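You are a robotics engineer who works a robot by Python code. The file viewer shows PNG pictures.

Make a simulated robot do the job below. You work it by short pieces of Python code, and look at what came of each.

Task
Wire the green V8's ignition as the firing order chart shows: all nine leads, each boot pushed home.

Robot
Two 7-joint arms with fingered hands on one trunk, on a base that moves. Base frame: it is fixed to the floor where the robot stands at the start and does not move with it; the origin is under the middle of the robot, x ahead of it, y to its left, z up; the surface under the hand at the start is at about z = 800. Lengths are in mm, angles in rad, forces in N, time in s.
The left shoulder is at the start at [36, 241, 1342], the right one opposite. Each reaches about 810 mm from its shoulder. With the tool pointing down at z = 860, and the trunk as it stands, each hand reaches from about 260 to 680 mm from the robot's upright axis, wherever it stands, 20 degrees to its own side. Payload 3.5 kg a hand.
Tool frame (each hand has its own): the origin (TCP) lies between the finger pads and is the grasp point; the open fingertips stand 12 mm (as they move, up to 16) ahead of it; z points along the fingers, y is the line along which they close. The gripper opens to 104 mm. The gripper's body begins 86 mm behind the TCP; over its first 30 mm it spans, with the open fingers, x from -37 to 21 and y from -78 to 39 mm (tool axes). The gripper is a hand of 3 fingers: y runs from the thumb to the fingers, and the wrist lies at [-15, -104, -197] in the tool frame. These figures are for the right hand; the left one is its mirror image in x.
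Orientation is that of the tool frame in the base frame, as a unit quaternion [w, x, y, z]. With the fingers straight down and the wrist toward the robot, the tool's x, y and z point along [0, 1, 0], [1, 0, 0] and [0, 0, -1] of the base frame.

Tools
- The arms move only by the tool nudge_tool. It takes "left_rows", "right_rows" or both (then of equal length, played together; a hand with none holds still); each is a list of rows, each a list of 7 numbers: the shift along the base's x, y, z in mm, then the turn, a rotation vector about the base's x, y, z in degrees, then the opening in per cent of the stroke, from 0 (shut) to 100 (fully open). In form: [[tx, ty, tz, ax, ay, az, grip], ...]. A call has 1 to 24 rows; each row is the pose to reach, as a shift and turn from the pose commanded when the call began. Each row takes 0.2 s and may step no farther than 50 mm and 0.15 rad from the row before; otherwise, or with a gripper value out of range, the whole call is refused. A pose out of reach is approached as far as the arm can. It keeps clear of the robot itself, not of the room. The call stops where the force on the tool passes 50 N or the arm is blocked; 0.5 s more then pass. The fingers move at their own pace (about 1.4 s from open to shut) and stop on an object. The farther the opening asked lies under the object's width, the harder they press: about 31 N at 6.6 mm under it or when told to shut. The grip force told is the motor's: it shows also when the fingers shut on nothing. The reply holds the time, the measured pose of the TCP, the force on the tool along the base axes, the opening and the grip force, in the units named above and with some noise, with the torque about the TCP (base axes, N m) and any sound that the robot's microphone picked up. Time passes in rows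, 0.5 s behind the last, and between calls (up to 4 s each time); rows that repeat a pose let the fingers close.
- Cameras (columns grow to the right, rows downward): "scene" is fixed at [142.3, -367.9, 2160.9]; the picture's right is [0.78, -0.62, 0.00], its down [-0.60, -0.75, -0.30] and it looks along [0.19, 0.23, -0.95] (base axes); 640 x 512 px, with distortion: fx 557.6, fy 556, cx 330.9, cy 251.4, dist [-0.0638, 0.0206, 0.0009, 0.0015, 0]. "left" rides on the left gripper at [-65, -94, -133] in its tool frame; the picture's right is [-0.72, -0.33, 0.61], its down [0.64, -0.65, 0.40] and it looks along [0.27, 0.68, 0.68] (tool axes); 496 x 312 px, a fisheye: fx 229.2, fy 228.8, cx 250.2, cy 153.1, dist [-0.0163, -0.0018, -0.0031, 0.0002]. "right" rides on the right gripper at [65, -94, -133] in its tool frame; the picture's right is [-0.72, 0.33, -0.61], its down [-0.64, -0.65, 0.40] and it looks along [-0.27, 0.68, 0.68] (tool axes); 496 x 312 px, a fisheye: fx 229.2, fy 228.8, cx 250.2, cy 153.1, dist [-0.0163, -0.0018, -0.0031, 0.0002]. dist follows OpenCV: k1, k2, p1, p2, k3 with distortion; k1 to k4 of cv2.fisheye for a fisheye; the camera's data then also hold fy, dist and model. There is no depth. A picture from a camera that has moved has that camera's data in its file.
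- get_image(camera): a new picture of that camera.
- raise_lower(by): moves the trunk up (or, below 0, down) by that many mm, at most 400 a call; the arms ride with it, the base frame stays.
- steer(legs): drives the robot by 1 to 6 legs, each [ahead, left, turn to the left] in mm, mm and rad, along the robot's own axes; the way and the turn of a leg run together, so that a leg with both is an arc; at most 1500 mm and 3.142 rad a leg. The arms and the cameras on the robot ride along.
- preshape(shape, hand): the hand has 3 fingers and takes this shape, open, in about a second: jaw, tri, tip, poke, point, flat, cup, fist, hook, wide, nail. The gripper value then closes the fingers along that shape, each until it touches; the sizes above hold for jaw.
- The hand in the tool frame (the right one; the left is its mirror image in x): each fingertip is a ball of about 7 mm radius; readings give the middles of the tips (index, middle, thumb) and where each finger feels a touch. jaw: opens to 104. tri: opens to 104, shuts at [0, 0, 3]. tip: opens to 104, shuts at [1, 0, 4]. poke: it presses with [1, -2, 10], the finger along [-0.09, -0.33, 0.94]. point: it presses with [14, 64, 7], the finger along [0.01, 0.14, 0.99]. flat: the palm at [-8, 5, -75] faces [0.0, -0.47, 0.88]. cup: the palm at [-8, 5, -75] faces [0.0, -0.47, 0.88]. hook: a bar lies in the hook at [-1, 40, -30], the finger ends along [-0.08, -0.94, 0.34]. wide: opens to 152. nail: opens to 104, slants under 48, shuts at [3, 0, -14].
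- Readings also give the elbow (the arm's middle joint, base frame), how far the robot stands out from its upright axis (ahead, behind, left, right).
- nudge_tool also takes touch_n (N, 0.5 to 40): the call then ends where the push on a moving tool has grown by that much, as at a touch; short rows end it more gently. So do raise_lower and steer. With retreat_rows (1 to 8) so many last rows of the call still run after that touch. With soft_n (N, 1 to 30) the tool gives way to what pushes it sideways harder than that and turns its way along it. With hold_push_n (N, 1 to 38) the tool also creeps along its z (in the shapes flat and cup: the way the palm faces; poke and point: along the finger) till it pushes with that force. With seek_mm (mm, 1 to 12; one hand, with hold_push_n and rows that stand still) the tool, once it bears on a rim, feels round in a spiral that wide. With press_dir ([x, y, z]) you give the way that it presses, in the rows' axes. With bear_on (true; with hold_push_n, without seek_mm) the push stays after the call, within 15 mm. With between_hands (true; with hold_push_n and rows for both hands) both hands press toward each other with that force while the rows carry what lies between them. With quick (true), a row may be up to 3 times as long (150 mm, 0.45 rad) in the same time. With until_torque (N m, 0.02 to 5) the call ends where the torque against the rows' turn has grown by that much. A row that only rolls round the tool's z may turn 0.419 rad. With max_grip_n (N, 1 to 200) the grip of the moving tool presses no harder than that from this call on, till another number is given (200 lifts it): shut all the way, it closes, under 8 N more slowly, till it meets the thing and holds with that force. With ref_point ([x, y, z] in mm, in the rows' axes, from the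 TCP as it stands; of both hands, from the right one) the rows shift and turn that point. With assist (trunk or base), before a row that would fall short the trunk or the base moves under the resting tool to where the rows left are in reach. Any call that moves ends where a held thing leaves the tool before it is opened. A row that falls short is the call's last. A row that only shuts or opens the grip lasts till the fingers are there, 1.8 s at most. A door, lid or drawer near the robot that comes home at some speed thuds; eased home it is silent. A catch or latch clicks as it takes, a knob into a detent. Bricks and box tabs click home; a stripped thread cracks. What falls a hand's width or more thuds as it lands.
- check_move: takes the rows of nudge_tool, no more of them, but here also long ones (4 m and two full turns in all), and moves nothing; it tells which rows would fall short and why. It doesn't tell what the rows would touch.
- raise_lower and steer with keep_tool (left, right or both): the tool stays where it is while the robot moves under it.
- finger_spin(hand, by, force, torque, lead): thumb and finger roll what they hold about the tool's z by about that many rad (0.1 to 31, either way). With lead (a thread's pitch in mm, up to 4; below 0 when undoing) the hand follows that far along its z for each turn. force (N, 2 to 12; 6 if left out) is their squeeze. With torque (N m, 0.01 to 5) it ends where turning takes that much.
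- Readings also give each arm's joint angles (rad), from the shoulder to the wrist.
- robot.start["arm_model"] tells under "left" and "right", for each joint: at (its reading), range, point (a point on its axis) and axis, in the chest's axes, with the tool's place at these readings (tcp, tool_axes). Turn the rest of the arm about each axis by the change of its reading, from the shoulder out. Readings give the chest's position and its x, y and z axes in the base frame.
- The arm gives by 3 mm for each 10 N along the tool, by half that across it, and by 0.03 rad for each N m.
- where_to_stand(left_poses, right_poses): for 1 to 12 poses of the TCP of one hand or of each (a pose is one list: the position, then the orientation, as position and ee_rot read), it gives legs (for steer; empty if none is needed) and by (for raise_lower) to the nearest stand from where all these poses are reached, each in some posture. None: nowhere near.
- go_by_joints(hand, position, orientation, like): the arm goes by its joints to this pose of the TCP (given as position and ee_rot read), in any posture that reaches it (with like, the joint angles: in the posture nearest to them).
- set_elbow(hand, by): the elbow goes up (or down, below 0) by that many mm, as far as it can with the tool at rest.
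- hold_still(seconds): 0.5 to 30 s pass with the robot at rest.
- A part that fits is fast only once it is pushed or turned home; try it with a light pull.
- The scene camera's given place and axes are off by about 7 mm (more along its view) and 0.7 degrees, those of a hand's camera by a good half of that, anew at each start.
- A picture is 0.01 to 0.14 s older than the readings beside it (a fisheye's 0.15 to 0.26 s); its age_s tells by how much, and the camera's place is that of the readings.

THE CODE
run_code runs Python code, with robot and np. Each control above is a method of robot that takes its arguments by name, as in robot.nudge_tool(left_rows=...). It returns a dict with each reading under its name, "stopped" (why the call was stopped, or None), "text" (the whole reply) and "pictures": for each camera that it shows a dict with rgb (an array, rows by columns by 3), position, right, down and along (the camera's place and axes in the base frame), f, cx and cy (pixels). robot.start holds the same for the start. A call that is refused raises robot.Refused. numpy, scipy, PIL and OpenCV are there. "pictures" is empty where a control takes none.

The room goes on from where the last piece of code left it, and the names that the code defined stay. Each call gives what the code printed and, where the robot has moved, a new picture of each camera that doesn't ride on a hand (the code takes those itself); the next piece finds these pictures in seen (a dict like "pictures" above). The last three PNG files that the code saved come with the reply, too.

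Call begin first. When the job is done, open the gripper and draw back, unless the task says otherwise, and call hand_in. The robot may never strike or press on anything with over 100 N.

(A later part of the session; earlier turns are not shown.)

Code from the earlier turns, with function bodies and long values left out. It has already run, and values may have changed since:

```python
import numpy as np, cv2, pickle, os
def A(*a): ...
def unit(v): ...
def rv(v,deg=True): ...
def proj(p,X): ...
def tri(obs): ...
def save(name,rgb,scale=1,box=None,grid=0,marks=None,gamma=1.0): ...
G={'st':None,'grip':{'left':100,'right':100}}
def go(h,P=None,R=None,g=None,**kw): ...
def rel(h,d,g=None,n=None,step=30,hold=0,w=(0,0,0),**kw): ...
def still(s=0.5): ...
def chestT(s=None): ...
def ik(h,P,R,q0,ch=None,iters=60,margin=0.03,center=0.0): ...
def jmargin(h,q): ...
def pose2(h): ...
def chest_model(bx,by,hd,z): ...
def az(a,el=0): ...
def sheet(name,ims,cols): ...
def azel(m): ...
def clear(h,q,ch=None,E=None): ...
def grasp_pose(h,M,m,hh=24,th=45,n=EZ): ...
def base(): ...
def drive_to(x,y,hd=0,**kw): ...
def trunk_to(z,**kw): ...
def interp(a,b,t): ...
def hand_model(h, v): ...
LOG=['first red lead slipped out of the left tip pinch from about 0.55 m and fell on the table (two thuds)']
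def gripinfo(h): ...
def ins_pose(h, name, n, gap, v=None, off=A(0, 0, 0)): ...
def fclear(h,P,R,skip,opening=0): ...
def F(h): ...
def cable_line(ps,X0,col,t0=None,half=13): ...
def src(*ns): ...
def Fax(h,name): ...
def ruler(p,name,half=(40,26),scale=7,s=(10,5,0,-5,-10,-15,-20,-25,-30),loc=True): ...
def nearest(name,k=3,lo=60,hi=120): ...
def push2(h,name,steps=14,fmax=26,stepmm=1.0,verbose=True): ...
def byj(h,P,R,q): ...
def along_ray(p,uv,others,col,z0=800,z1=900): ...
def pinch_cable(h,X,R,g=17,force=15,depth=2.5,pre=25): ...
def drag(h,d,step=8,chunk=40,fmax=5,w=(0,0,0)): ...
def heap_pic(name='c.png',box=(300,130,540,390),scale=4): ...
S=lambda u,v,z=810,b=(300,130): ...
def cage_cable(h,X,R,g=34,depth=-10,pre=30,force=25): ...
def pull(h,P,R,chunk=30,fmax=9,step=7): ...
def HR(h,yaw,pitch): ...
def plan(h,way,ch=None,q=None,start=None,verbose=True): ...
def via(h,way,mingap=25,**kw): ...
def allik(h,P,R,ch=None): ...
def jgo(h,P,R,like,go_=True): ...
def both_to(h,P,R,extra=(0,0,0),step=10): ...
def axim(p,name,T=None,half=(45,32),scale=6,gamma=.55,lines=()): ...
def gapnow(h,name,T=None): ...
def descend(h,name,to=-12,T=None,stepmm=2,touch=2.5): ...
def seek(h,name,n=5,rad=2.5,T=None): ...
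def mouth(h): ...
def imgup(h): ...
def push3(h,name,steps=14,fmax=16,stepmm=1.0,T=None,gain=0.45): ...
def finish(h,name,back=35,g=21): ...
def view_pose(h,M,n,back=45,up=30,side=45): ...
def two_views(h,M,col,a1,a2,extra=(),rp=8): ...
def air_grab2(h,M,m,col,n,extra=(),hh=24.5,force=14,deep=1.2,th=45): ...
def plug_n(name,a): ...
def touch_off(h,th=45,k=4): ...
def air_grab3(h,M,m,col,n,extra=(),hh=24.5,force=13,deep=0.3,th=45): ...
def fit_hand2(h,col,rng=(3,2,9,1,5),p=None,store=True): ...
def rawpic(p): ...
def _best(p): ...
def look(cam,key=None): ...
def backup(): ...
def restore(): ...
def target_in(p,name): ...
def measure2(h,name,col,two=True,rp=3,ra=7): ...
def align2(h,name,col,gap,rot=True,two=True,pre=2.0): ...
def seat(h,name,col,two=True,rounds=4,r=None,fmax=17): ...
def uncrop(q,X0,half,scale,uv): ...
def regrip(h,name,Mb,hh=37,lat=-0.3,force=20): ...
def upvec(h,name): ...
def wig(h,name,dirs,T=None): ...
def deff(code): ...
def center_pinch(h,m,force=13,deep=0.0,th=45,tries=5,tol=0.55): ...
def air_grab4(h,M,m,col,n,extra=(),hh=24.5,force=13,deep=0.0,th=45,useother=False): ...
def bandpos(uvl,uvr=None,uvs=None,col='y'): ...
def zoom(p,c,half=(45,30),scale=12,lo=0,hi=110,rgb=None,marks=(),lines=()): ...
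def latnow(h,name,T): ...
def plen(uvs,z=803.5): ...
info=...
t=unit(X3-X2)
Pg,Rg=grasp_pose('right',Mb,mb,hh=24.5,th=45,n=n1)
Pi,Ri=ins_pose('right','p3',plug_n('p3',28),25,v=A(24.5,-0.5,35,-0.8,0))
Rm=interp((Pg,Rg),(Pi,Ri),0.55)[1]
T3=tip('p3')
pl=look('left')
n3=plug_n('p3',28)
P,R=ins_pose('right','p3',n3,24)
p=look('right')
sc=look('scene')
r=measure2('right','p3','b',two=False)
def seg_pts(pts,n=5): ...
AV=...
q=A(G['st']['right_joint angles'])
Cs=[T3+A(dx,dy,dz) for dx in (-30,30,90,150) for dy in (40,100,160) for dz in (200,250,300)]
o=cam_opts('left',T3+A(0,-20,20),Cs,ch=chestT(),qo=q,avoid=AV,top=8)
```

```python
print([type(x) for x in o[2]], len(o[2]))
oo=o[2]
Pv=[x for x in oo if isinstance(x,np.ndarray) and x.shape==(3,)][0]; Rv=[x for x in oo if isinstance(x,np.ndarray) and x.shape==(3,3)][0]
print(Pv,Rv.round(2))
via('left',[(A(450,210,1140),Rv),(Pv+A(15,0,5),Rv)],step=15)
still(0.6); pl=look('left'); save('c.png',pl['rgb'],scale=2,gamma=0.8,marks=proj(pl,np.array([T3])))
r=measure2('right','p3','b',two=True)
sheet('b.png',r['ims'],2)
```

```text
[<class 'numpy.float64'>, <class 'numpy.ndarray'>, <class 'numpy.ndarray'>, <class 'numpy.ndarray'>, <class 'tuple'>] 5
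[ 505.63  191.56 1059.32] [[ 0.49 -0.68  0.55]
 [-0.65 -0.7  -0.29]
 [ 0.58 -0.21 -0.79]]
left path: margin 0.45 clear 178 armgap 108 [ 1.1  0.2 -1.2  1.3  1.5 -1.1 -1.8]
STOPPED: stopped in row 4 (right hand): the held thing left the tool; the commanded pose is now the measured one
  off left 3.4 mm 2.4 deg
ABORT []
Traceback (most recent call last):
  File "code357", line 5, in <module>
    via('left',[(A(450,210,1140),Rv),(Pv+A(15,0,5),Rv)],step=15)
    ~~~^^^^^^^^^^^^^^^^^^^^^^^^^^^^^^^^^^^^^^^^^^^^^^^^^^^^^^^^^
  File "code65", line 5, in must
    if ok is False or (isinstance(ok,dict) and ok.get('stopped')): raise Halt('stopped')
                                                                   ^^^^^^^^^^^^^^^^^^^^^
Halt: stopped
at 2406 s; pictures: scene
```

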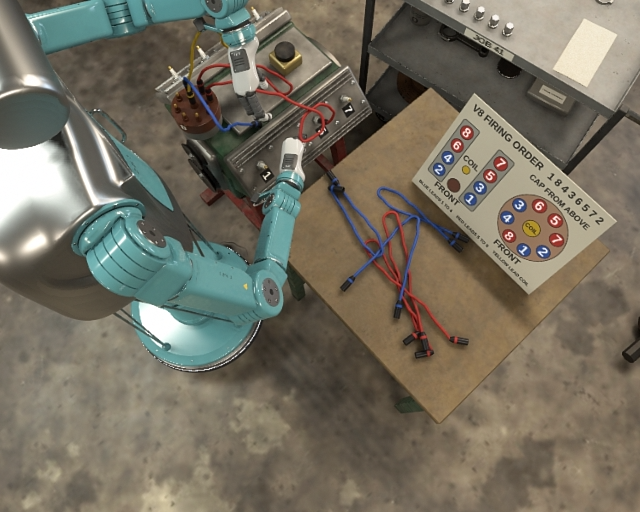

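```python
LOG.append('free boot of blue lead 3 sprang out of the right pinch above plug 3')
still(1.0); sc=look('scene'); pl=look('left'); p=look('right')
print(pose2('left')[0],F('left'),F('right'),G['st'].get('heard')); gripinfo('right')
save('a.png',sc['rgb'],scale=4,box=(150,30,370,210),gamma=0.8); save('b.png',pl['rgb'],scale=2,gamma=0.8); save('c.png',p['rgb'],scale=2,gamma=0.8)
```

```text
[ 424.47  221.94 1145.24] [ 0.17 -0.3  -0.15] [-0.53 -0.09 -0.07] None
right w 0.0 gf 11.4 tips [[3.3, -2.7, 1.5], [-9.1, -1.9, -57.7], [-7.9, 0.7, 1.5]] touch None
at 2411 s; pictures: scene, a.png, b.png, c.png
```

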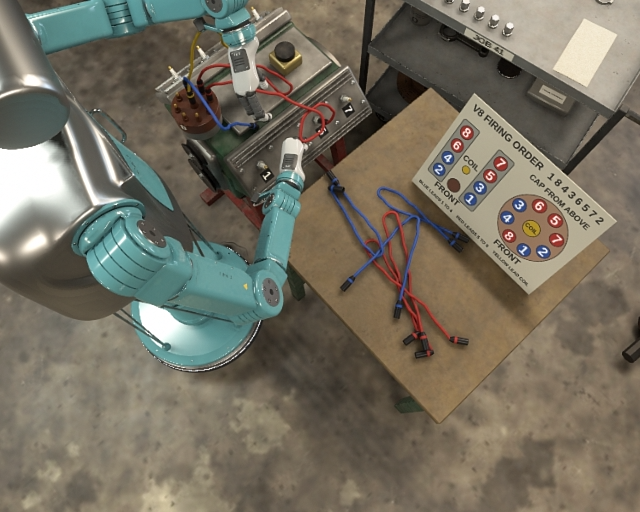

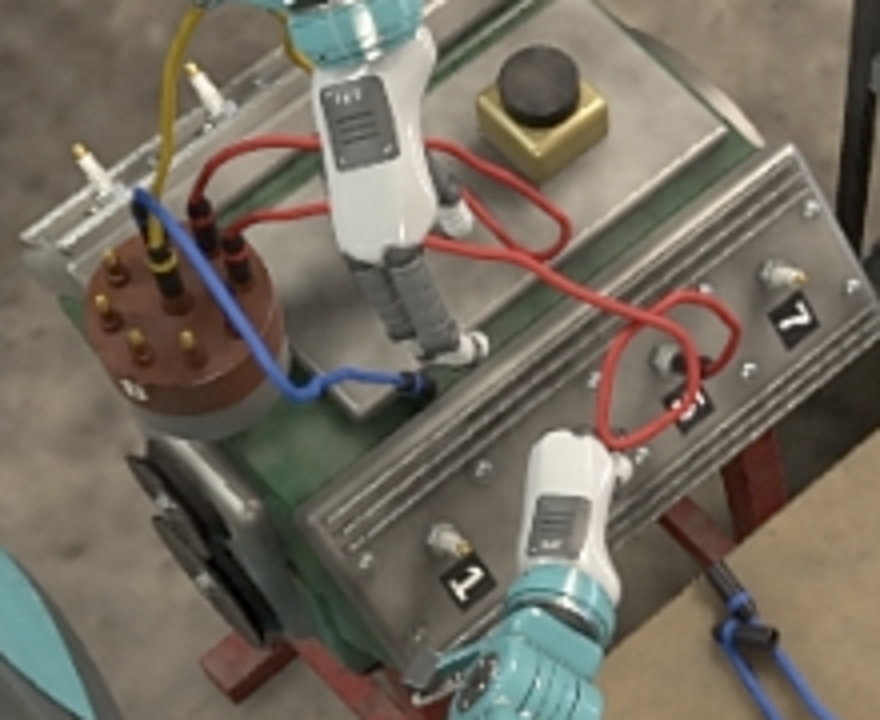

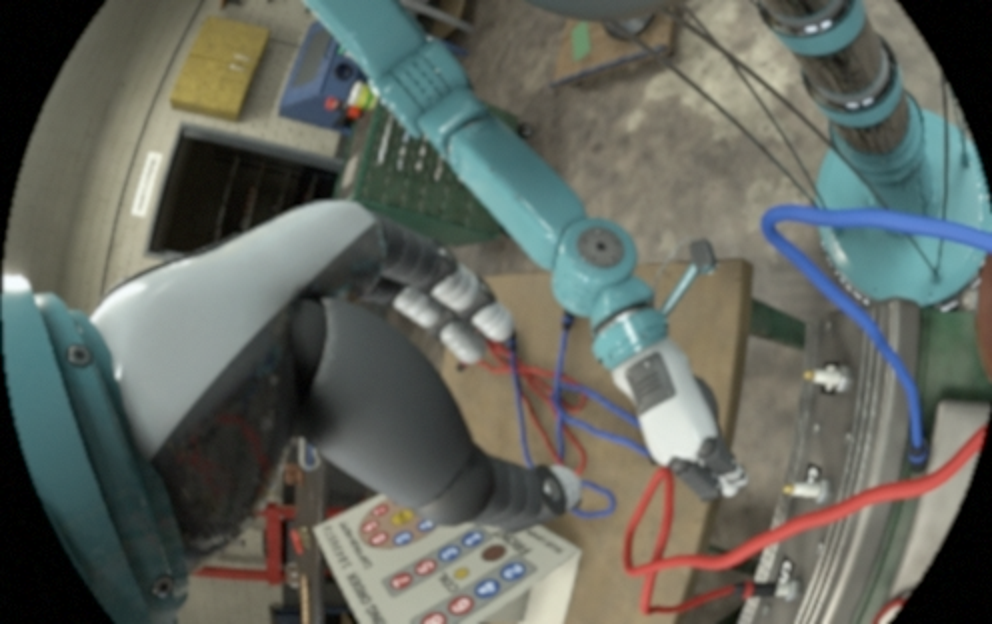

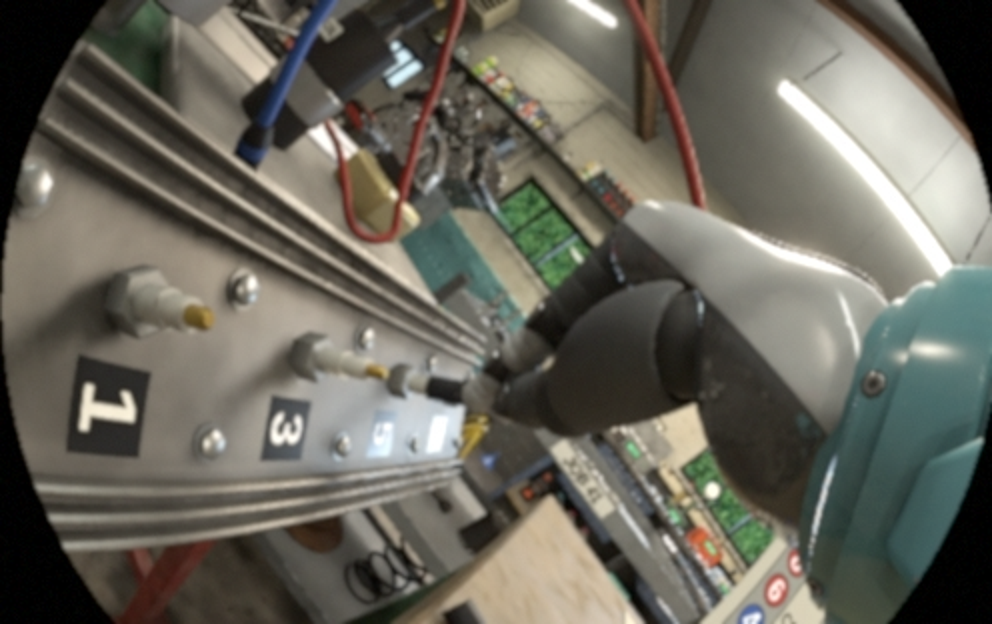

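```python
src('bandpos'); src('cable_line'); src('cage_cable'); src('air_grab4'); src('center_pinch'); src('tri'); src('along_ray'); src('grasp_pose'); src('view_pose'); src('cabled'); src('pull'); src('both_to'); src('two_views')
X=tri([pl,p,sc],[(459,228),(127,77),(253.7,125.5)]) if False else None
```

```text
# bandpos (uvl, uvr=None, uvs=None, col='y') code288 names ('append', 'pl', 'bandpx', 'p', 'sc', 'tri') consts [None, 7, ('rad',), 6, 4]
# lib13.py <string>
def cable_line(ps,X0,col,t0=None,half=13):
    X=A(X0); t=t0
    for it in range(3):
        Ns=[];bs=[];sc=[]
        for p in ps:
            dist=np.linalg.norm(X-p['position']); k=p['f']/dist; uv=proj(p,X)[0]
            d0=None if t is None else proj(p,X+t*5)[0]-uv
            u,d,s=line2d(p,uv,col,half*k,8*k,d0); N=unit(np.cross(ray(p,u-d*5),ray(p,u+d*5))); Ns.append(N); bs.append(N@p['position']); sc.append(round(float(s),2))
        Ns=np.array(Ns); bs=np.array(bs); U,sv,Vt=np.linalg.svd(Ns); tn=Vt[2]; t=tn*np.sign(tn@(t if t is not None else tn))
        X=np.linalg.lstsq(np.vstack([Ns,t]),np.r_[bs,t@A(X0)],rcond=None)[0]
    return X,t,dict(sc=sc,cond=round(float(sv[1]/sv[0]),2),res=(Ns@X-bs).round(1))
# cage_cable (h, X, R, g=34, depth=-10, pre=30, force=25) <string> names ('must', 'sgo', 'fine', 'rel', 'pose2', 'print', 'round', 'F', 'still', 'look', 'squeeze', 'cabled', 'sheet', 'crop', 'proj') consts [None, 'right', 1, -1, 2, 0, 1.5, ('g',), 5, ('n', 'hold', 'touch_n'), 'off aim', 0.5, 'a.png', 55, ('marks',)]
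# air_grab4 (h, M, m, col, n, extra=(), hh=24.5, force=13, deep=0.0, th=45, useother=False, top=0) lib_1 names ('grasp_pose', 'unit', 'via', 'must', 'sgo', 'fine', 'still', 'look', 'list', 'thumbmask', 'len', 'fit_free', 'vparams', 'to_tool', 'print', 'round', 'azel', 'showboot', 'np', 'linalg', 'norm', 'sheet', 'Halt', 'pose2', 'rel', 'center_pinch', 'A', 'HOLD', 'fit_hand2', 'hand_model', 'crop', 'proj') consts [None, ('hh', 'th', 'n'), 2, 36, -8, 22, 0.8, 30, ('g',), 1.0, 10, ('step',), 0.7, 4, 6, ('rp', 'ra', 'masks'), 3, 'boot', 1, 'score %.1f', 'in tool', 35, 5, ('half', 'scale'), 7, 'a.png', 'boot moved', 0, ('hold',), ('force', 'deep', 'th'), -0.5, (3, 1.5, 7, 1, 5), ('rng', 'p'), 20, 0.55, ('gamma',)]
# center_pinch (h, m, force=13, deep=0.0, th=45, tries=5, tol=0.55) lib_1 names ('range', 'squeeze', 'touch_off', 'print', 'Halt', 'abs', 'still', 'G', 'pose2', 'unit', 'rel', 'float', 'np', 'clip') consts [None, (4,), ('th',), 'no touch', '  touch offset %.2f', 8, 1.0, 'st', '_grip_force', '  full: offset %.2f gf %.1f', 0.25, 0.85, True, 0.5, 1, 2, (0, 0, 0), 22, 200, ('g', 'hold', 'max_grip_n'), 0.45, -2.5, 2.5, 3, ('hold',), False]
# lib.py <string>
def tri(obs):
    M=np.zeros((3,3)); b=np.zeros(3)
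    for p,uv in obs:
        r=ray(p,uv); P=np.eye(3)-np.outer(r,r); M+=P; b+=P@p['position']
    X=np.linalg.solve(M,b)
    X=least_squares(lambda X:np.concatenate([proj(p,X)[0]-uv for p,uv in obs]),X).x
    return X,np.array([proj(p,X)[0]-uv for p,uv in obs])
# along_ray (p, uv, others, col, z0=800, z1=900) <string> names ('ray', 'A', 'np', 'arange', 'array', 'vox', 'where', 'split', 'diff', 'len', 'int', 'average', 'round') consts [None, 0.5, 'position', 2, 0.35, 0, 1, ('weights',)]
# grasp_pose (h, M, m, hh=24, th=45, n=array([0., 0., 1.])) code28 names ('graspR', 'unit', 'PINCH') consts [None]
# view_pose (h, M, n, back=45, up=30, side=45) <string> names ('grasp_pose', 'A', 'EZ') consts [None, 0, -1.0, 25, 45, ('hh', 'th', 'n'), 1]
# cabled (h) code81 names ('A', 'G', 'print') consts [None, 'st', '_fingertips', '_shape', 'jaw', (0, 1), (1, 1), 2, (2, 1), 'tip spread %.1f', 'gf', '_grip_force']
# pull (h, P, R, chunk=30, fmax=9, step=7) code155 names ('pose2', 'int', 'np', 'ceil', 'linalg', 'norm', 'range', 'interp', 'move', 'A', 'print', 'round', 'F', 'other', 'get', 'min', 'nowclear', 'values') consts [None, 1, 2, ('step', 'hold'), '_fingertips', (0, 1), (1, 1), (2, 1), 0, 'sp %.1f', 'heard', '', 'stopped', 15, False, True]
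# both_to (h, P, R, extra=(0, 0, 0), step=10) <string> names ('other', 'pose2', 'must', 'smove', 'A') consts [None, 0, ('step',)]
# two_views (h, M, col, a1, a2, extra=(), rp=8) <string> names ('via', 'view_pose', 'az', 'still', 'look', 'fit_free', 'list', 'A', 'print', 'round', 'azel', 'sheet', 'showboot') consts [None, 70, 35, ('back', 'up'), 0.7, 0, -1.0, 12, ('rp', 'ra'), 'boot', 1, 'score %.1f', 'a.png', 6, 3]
at 2411 s; pictures: none, as the robot has not moved
```

```python
Xb,res=tri([(pl,(459,228)),(p,(127,77)),(sc,(253.7,125.5))]); print(Xb.round(1),res.round(1))
# points along the cable in left view, intersect with scene
for uv in [(458,212),(455,195),(445,177),(430,158),(410,138),(392,120),(384,111),(400,107),(430,109),(460,112),(490,118)]:
    print(uv, along_ray(pl,uv,[sc],'b',z0=850,z1=1200))
```

```text
[443.9 348.8 850.8] [[-1.4  0.3]
 [-0.7 -0.3]
 [-0.3 -1.5]]
(458, 212) [array([417.6, 344. , 886. ])]
(455, 195) [array([395.4, 336.3, 925.5])]
(445, 177) [array([377.4, 321.8, 958.5])]
(430, 158) [array([361.9, 305.2, 990. ])]
(410, 138) [array([ 348.7,  288.3, 1022. ])]
(392, 120) [array([ 338.9,  277.7, 1050. ])]
(384, 111) [array([ 334.7,  274.8, 1063.5])]
(400, 107) [array([ 333.8,  293. , 1070. ])]
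(430, 109) [array([ 336.3,  320.4, 1071.5])]
(460, 112) [array([ 338.1,  346. , 1071. ])]
(490, 118) [array([ 341.5,  371.8, 1071. ])]
at 2411 s; pictures: none, as the robot has not moved
```

```python
deff('''
def ptrans(ts,e):
    e=A(e); ts=[unit(A(t)) for t in ts]
    for a,b in zip(ts[:-1],ts[1:]):
        c=np.cross(a,b); s=np.linalg.norm(c)
        if s>1e-9: e=rv(c/s*np.degrees(np.arctan2(s,a@b)))@e
    return e
def minrot(a,b):
    a=unit(A(a)); b=unit(A(b)); c=np.cross(a,b); s=np.linalg.norm(c)
    return np.eye(3) if s<1e-9 else rv(c/s*np.degrees(np.arctan2(s,a@b)))
''')
rel0=[(0,0,1),(-0.05,-1,0),(0.0,-0.5,-0.85),(0.38,0.38,-0.84),(0.55,0.1,-0.83),(0,0,-1)]
fin=[(0,0,1),(0.3,-0.9,0.1),(0.5,-0.65,-0.55),(0.35,-0.3,-0.9),(0.15,0.3,-0.95),(-0.05,0.71,-0.71)]
for a in (0,15,28):
    n=plug_n('p3',a)
    e=ptrans(fin[::-1],n); n0=ptrans(rel0,e)
    print(a,n0.round(2),azel(n0))
print('earlier grasp n', azel(unit(-Rg[:,2]-(-Rg[:,2]@(Rg@hand_model('right',A(25.7,-0.6,43.4,-1,-2.2))[1]))*(Rg@hand_model('right',A(25.7,-0.6,43.4,-1,-2.2))[1]))))
H0=A(25,0,45,0,0)
ch=chestT(); qr=A(G['st']['right_joint angles'])
for a in (0,8,15,28):
    for gap in (10,-18):
        P,R=ins_pose('right','p3',plug_n('p3',a),gap,v=H0)
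        q,e,er=ik('right',P,R,qr,ch=ch,iters=100)
        print(a,gap,round(e,1),q.round(1),round(jmargin('right',q),2),clear('right',q,ch),(P+R@A(65,-94,-133)).round(),fclear('right',P,R,'p3'))
```

```text
0 [-0.44  0.9  -0.  ] (115.8, -0.1)
15 [-0.19  0.98 -0.  ] (100.8, -0.1)
28 [ 0.04  1.   -0.  ] (87.8, -0.1)
earlier grasp n (226.3, 8.1)
Traceback (most recent call last):
  File "code361", line 25, in <module>
    print(a,gap,round(e,1),q.round(1),round(jmargin('right',q),2),clear('right',q,ch),(P+R@A(65,-94,-133)).round(),fclear('right',P,R,'p3'))
                                      ~~~~~^^^^^^^^^^^^^^^^^^^^^^
TypeError: type numpy.ndarray doesn't define __round__ method
at 2411 s; pictures: none, as the robot has not moved
```

```python
for a in (0,8,15,28):
    for gap in (10,-18):
        P,R=ins_pose('right','p3',plug_n('p3',a),gap,v=H0)
        q,e,er=ik('right',P,R,qr,ch=ch,iters=100)
        print(a,gap,round(e,1),q.round(1),np.round(np.min(jmargin('right',q)),2),clear('right',q,ch),(P+R@A(65,-94,-133)).round(),fclear('right',P,R,'p3'))
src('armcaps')
```

```text
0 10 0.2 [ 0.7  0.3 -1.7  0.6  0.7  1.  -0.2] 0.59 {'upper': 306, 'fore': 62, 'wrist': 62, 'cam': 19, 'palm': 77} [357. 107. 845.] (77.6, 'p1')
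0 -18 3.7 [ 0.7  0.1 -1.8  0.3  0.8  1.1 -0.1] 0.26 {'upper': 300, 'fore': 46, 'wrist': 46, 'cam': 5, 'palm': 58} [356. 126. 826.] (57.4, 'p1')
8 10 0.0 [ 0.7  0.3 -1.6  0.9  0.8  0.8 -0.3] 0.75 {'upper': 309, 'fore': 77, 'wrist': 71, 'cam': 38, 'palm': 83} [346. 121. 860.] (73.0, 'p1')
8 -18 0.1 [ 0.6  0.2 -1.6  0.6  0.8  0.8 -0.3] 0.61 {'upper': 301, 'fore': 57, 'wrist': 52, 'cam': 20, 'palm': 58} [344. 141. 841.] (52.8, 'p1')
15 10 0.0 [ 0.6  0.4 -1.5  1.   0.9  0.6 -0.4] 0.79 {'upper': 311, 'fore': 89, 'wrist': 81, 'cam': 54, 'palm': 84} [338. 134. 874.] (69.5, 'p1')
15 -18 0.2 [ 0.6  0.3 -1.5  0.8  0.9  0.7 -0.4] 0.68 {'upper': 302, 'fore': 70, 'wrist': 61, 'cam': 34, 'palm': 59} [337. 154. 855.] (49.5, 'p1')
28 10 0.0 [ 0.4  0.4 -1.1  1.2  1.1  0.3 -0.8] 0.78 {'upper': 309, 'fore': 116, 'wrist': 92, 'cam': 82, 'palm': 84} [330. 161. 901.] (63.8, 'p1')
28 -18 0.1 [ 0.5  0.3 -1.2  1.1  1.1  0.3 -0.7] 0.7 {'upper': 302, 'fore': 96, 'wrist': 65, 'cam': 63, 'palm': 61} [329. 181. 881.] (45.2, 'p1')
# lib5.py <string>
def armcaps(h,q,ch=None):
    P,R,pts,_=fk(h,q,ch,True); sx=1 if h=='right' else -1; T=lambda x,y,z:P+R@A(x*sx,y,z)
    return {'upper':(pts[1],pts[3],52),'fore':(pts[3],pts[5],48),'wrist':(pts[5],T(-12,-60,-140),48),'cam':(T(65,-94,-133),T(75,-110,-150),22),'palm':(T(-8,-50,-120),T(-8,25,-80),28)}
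at 2411 s; pictures: none, as the robot has not moved
```

```python
go('right',A(385,175,915),None,step=12,touch_n=6)
rel('right',(0,0,0),g=30,hold=3,max_grip_n=200)
Rl=HR('left',0,8)
Xc=A(336,318,1071.5)
print(plan('left',[(A(380,290,1180),Rl),(Xc+A(0,0,70),Rl),(Xc,Rl)]))
print(plan('right',[(A(380,215,985),rv((0,0,-10))@Rm)]))
```

```text
left path fails in leg 1 [ 336.  318. 1142.] [ 1.54  0.41 -1.76  2.49  0.7  -1.88  2.01]
None
right path: margin 0.44 clear 150 armgap 99 [-0.   0.3 -0.5  2.1  0.6 -0.9 -1.1]
(array([-0.04,  0.3 , -0.52,  2.08,  0.61, -0.9 , -1.14]), np.float64(0.4369314162558324), 150, 99)
at 2420 s; pictures: scene
```

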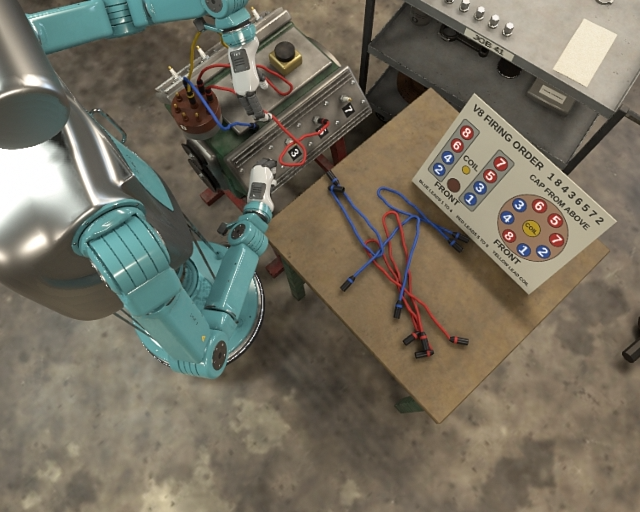

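```python
ql=A(G['st']['left_joint angles']); qr=A(G['st']['right_joint angles'])
Mh=A(405,330,915)
Pgr,Rgr=grasp_pose('right',Mh,A(0,0,-1.),hh=25,th=45,n=az(190))
for bx,by,z in [(-60,240,1450),(-110,240,1450),(-110,300,1450),(-60,240,1520),(-110,240,1520)]:
    ch=chest_model(bx,by,0,z)
    for yaw,pit in [(0,10),(-15,15),(0,25)]:
        Rl=HR('left',yaw,pit); Rl2=rv((0,0,22))@rv((-35,0,0))@Rl
        q,e,er=ik('left',Xc+A(0,0,70),Rl,ql,ch=ch,iters=120,center=0.1)
        q1,e1,_=ik('left',Xc,Rl,q,ch=ch,iters=80,center=0.1)
        q2,e2,_=ik('left',A(392,345,1160),Rl2,q1,ch=ch,iters=80,center=0.1)
        q3,e3,_=ik('right',Pgr,Rgr,qr,ch=ch,iters=120,center=0.1)
        print(bx,by,z,yaw,pit,[round(x,1) for x in (e,e1,e2,e3)],[round(float(np.min(jmargin(h_,x))),2) for h_,x in (('left',q),('left',q1),('left',q2),('right',q3))],q1.round(1),q3.round(1))
```

```text
-60 240 1450 0 10 [np.float64(0.0), np.float64(0.0), np.float64(0.0), np.float64(0.0)] [0.28, 0.43, 0.29, 0.47] [ 0.1  0.2 -0.7  2.1 -0.3 -1.4  0.7] [ 0.5  0.1 -1.1  1.1  0.7 -0.3 -1.3]
-60 240 1450 -15 15 [np.float64(0.0), np.float64(0.0), np.float64(0.0), np.float64(0.0)] [0.22, 0.38, 0.3, 0.47] [ 0.1  0.4 -0.8  2.1 -0.2 -1.2  0.7] [ 0.5  0.1 -1.1  1.1  0.7 -0.3 -1.3]
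-60 240 1450 0 25 [np.float64(0.0), np.float64(0.0), np.float64(0.0), np.float64(0.0)] [0.24, 0.43, 0.33, 0.47] [-0.   0.2 -0.8  2.1 -0.7 -1.1  0.9] [ 0.5  0.1 -1.1  1.1  0.7 -0.3 -1.3]
-110 240 1450 0 10 [np.float64(0.0), np.float64(0.0), np.float64(0.0), np.float64(0.0)] [0.4, 0.58, 0.47, 0.38] [ 0.3  0.2 -0.8  1.9 -0.2 -1.4  0.8] [ 0.7 -0.  -1.3  0.8  1.3 -0.2 -1.7]
-110 240 1450 -15 15 [np.float64(0.0), np.float64(0.0), np.float64(0.0), np.float64(0.0)] [0.38, 0.54, 0.47, 0.38] [ 0.3  0.4 -0.8  2.  -0.1 -1.1  0.7] [ 0.7 -0.  -1.3  0.8  1.3 -0.2 -1.7]
-110 240 1450 0 25 [np.float64(0.0), np.float64(0.0), np.float64(0.0), np.float64(0.0)] [0.39, 0.56, 0.49, 0.38] [ 0.1  0.2 -0.8  1.9 -0.6 -1.1  0.9] [ 0.7 -0.  -1.3  0.8  1.3 -0.2 -1.7]
-110 300 1450 0 10 [np.float64(0.0), np.float64(0.0), np.float64(0.0), np.float64(0.0)] [0.37, 0.52, 0.55, 0.57] [ 0.4  0.1 -0.9  1.8 -0.3 -1.4  0.9] [ 0.7  0.2 -1.2  1.   1.3 -0.3 -1.7]
-110 300 1450 -15 15 [np.float64(0.0), np.float64(0.0), np.float64(0.0), np.float64(0.0)] [0.48, 0.63, 0.54, 0.57] [ 0.4  0.3 -0.9  1.9 -0.1 -1.2  0.8] [ 0.7  0.2 -1.2  1.   1.3 -0.3 -1.7]
-110 300 1450 0 25 [np.float64(0.0), np.float64(0.0), np.float64(0.0), np.float64(0.0)] [0.47, 0.53, 0.5, 0.57] [ 0.2  0.1 -0.9  1.8 -0.6 -1.2  1. ] [ 0.7  0.2 -1.2  1.   1.3 -0.3 -1.7]
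-60 240 1520 0 10 [np.float64(0.0), np.float64(0.0), np.float64(0.0), np.float64(0.0)] [0.43, 0.63, 0.47, 0.26] [ 0.1  0.2 -0.8  1.9 -0.4 -1.2  0.9] [ 0.7 -0.1 -1.7  0.5  0.4  0.2 -0.4]
-60 240 1520 -15 15 [np.float64(0.0), np.float64(0.0), np.float64(0.0), np.float64(0.0)] [0.39, 0.6, 0.5, 0.26] [ 0.   0.4 -0.7  1.9 -0.3 -0.9  0.7] [ 0.7 -0.1 -1.7  0.5  0.4  0.2 -0.4]
-60 240 1520 0 25 [np.float64(0.0), np.float64(0.0), np.float64(0.0), np.float64(0.0)] [0.44, 0.66, 0.53, 0.26] [-0.   0.3 -0.8  1.8 -0.8 -1.   1.1] [ 0.7 -0.1 -1.7  0.5  0.4  0.2 -0.4]
-110 240 1520 0 10 [np.float64(0.0), np.float64(0.0), np.float64(0.0), np.float64(80.4)] [0.59, 0.64, 0.64, 0.03] [ 0.2  0.2 -0.8  1.7 -0.3 -1.2  0.9] [ 0.8 -0.4 -2.5  0.1  1.1  0.4 -0.1]
-110 240 1520 -15 15 [np.float64(0.0), np.float64(0.0), np.float64(0.0), np.float64(80.4)] [0.55, 0.73, 0.67, 0.03] [ 0.2  0.3 -0.8  1.8 -0.2 -0.9  0.7] [ 0.8 -0.4 -2.5  0.1  1.1  0.4 -0.1]
-110 240 1520 0 25 [np.float64(0.0), np.float64(0.0), np.float64(0.0), np.float64(80.4)] [0.57, 0.63, 0.59, 0.03] [ 0.1  0.2 -0.8  1.7 -0.7 -0.9  1.1] [ 0.8 -0.4 -2.5  0.1  1.1  0.4 -0.1]
at 2420 s; pictures: none, as the robot has not moved
```

```python
via('right',[(A(365,205,985),Rgr)],step=20)
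go('left',pose2('left')[0]+A(-20,30,45),None,step=20)
drive_to(-90,290,0,keep_tool='both'); trunk_to(1450,keep_tool='both')
Rl=HR('left',0,12)
via('left',[(Xc+A(-8,0,65),Rl)],g=40)
still(0.8); pl=look('left'); p=look('right'); sc=look('scene')
X,t,info=cable_line([pl,p,sc],Xc,'b',t0=A(0,-1,0.)); print(X.round(1),t.round(2),info)
save('b.png',pl['rgb'],scale=2,gamma=0.8,marks=proj(pl,np.array([X]))); save('c.png',p['rgb'],scale=2,gamma=0.8,marks=proj(p,np.array([X])))
```

```text
right path: margin 0.37 clear 144 armgap 113 [-0.   0.4 -0.7  2.1  0.5 -0.9 -1.3]
left path: margin 0.34 clear 228 armgap 140 [ 0.4  0.1 -0.9  2.1 -0.3 -1.7  0.9]
Traceback (most recent call last):
  File "code365", line 7, in <module>
    X,t,info=cable_line([pl,p,sc],Xc,'b',t0=A(0,-1,0.)); print(X.round(1),t.round(2),info)
             ~~~~~~~~~~^^^^^^^^^^^^^^^^^^^^^^^^^^^^^^^^
TypeError: expected non-empty vector for x
at 2439 s; pictures: scene
```

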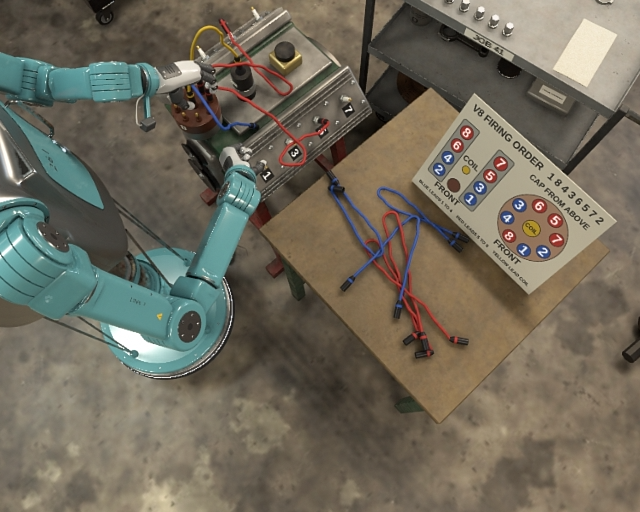

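```python
print(pose2('left'),base(),Xc, proj(sc,Xc))
save('b.png',pl['rgb'],scale=2,gamma=0.8,marks=proj(pl,np.array([Xc]))); save('c.png',p['rgb'],scale=2,gamma=0.8)
save('a.png',sc['rgb'],scale=4,box=(130,20,350,200),gamma=0.8,marks=proj(sc,np.array([Xc,pose2('left')[0]])))
```

```text
(array([ 328.54,  318.68, 1137.52]), array([[-0.  ,  0.98,  0.21],
       [ 1.  , -0.  ,  0.  ],
       [ 0.  ,  0.21, -0.98]])) [-86.8  294.4    0.01] [ 336.   318.  1071.5] [[209.7  110.44]]
at 2439 s; pictures: b.png, c.png, a.png
```

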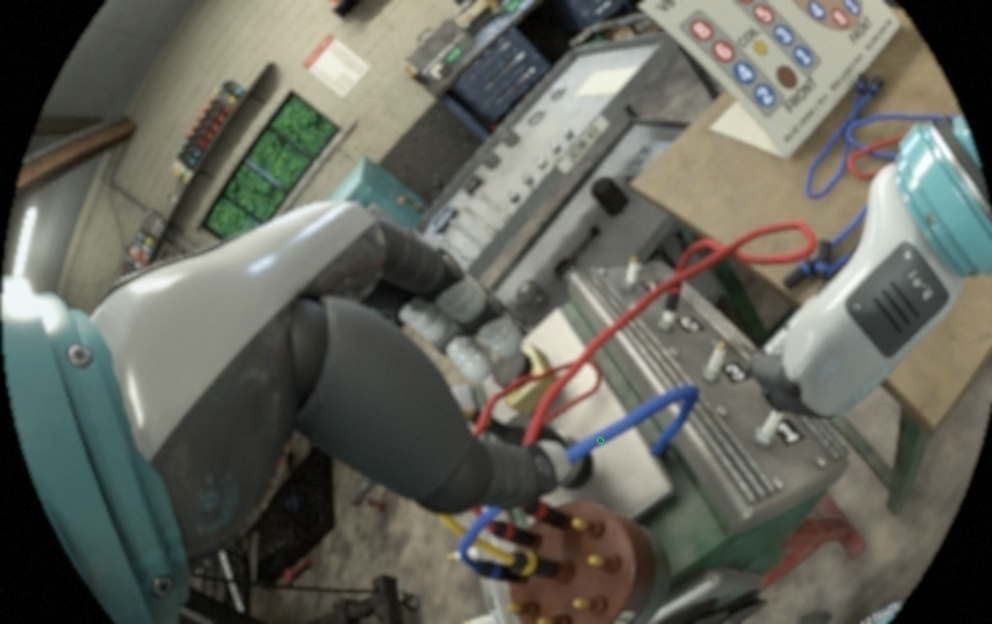

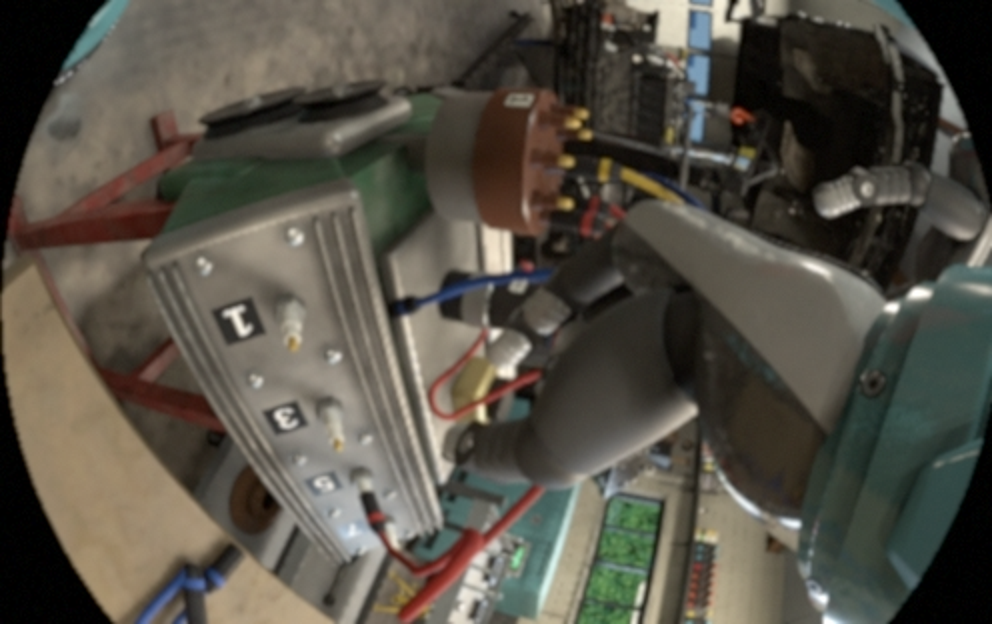

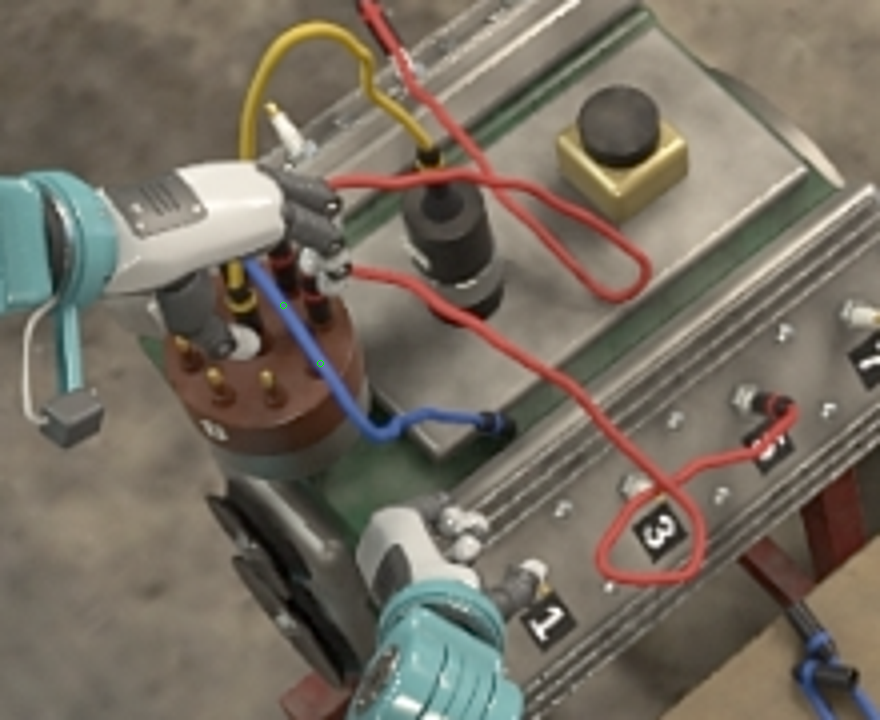

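```python
X,t,info=cable_line([pl,sc],Xc+A(0,-8,0),'b',t0=A(0,-1,0.)); print(X.round(1),t.round(2),info)
if np.linalg.norm(X-Xc)<20:
    cage_cable('left',X,Rl,g=38,depth=-8,force=18)
```

```text
[ 335.4  309.9 1072.4] [-0.03 -0.99 -0.17] {'sc': [0.95, 0.95], 'cond': 0.22, 'res': array([-0., -0.])}
off aim [-0.7  2.2  0.3] [ 0.6 -1.3  0.3]
18 left w 0.0 gf 18.2 tips [[-5.7, 1.8, 3.2], [10.6, -1.4, 2.1], [1.1, -6.4, 2.8]] touch None
left tip spread 6.6 gf 18.2
at 2445 s; pictures: scene, a.png
```

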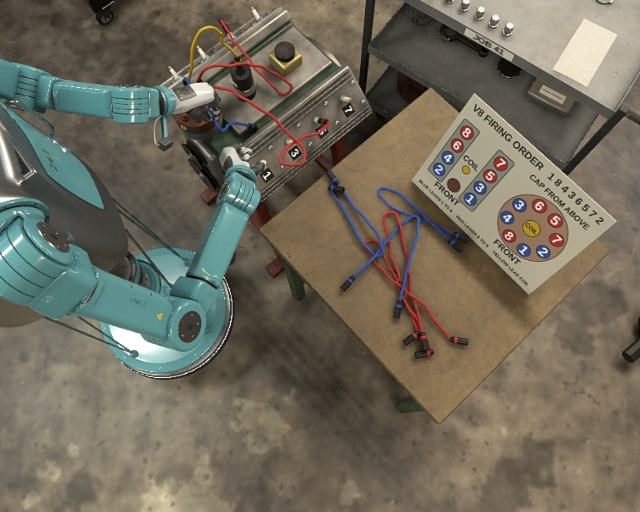

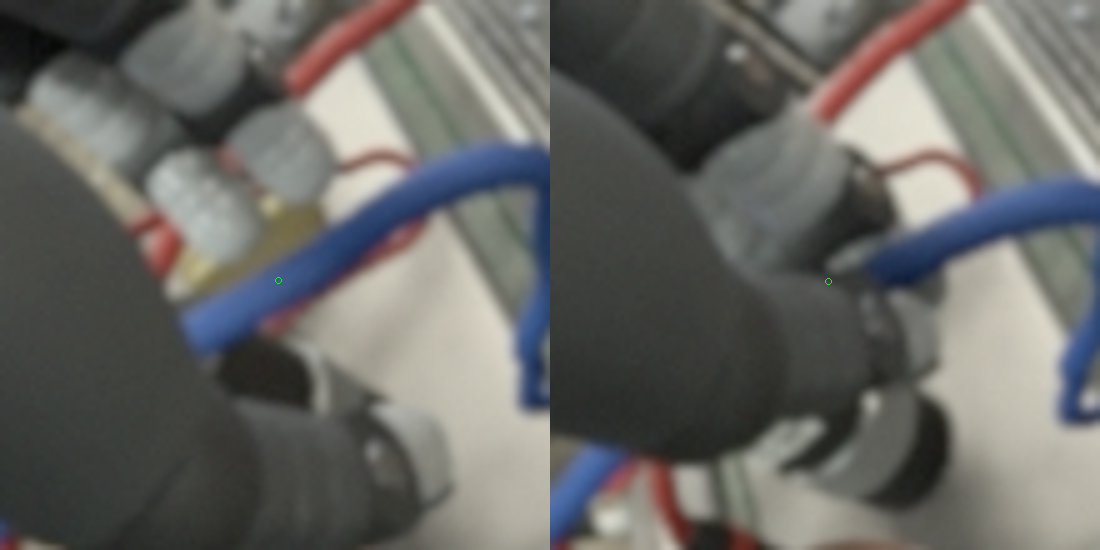

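```python
Rl2=rv((0,0,20))@rv((-32,0,0))@Rl
Rl1=interp((Xc,Rl),(Xc,Rl2),0.55)[1]
print(plan('left',[(A(352,325,1120),Rl1),(A(378,342,1155),Rl2)]))
pull('left',A(352,325,1120),Rl1,chunk=28,fmax=4)
pull('left',A(378,342,1155),Rl2,chunk=25,fmax=4)
still(1.5); pl=look('left'); p=look('right'); sc=look('scene')
save('b.png',pl['rgb'],scale=2,gamma=0.8); save('c.png',p['rgb'],scale=2,gamma=0.8)
save('a.png',sc['rgb'],scale=4,box=(130,20,350,200),gamma=0.8)
```

```text
left path: margin 0.45 clear 199 armgap 143 [ 0.3  0.2 -0.7  2.1 -0.3 -1.3  1.3]
(array([ 0.26,  0.15, -0.66,  2.06, -0.26, -1.34,  1.29]), np.float64(0.45260994220643536), 199, 143)
[ 342.  315. 1082.] [ 0.1  0.3 -0.1] [ 0.  -0.4  0.1] sp 4.1  173
[ 348.  320. 1102.] [ 0.2  0.9 -1. ] [ 0.4 -0.3  0.2] sp 4.1  186
[ 352.  325. 1119.] [-0.1  3.1 -2.8] [ 0.1  0.2 -0.3] sp 4.1  198
[ 365.  336. 1135.] [-0.7  5.1 -6.4] [ 0.2 -0.2  0.3] sp 4.1  207
at 2454 s; pictures: scene, b.png, c.png, a.png
```

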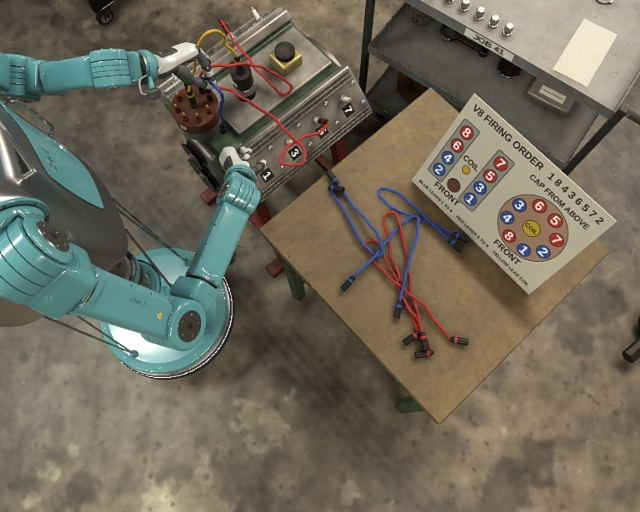

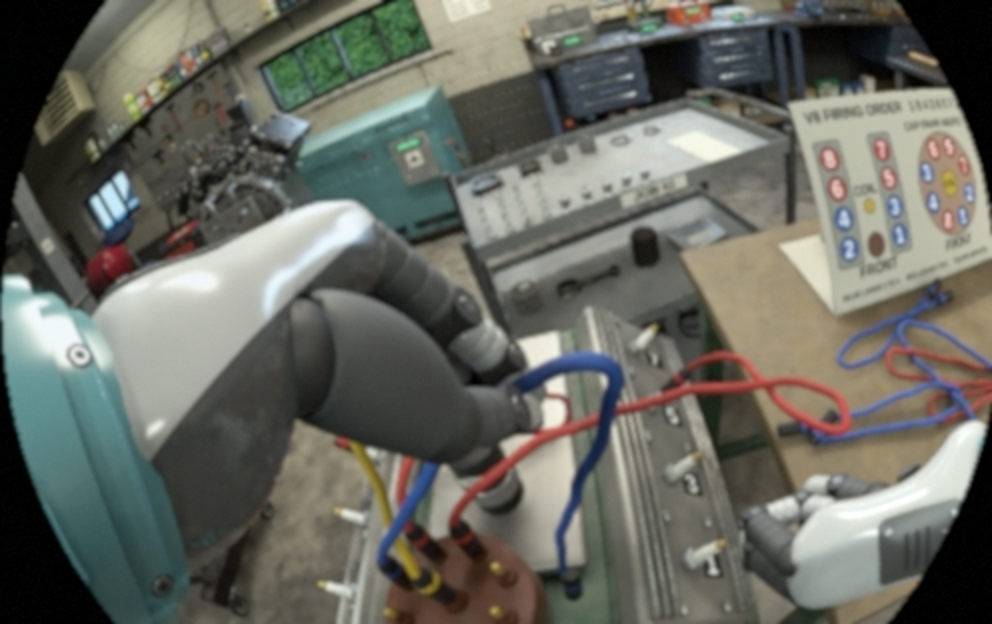

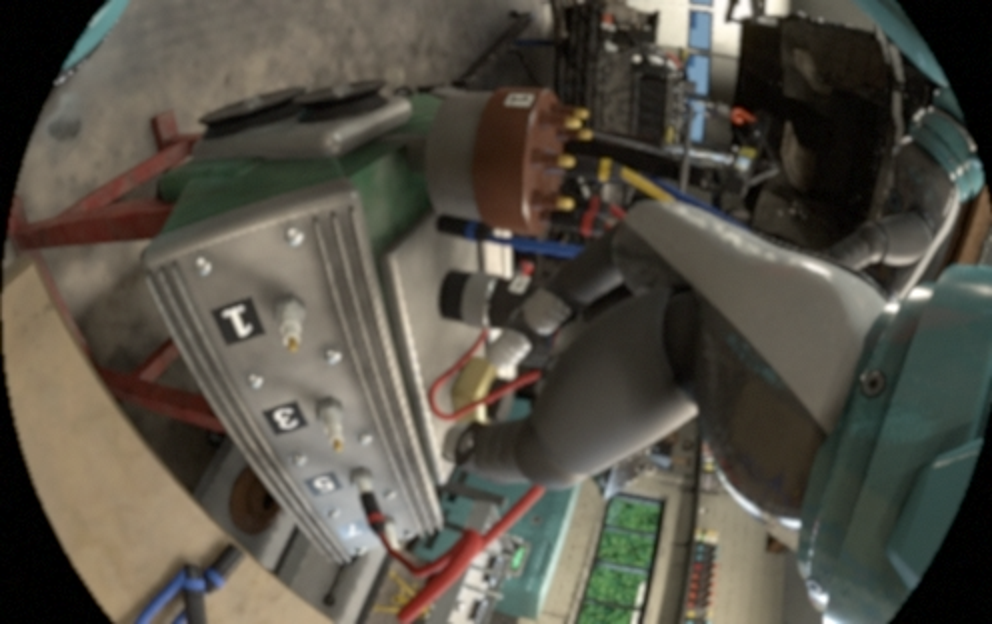

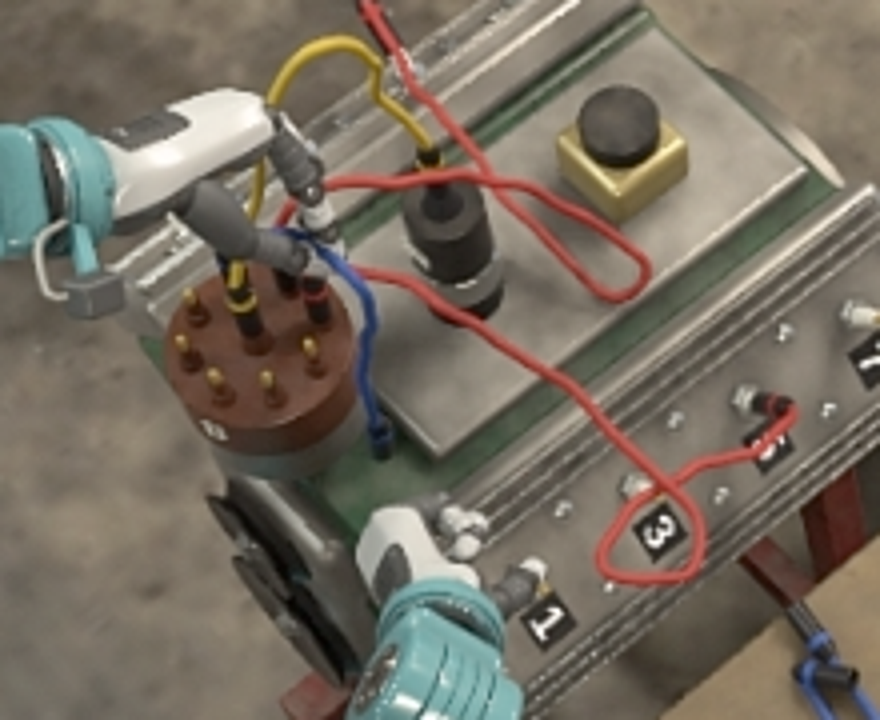

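```python
P0,R0=pose2('left')
go('left',P0+unit(A(351,477,1030)-P0)*9,None,step=4,hold=2); print(F('left'))
still(1.2); pl=look('left'); p=look('right'); sc=look('scene')
print(bandpos((287,293),(236,115),(225,128),'b'))
print(along_ray(pl,(307,185),[sc],'b',z0=1000,z1=1250),along_ray(pl,(302,215),[sc],'b',z0=900,z1=1250))
save('b.png',pl['rgb'],scale=2,gamma=0.8); save('c.png',p['rgb'],scale=2,gamma=0.8)
```

```text
[-0.11  0.26 -0.69]
(array([377.23, 370.7 , 902.78]), array([[ 0.36,  5.14],
       [ 0.23,  3.53],
       [ 0.1 , -3.03]]))
[array([ 365. ,  302.4, 1136. ])] [array([ 368.4,  311.8, 1096. ])]
at 2463 s; pictures: scene, b.png, c.png
```

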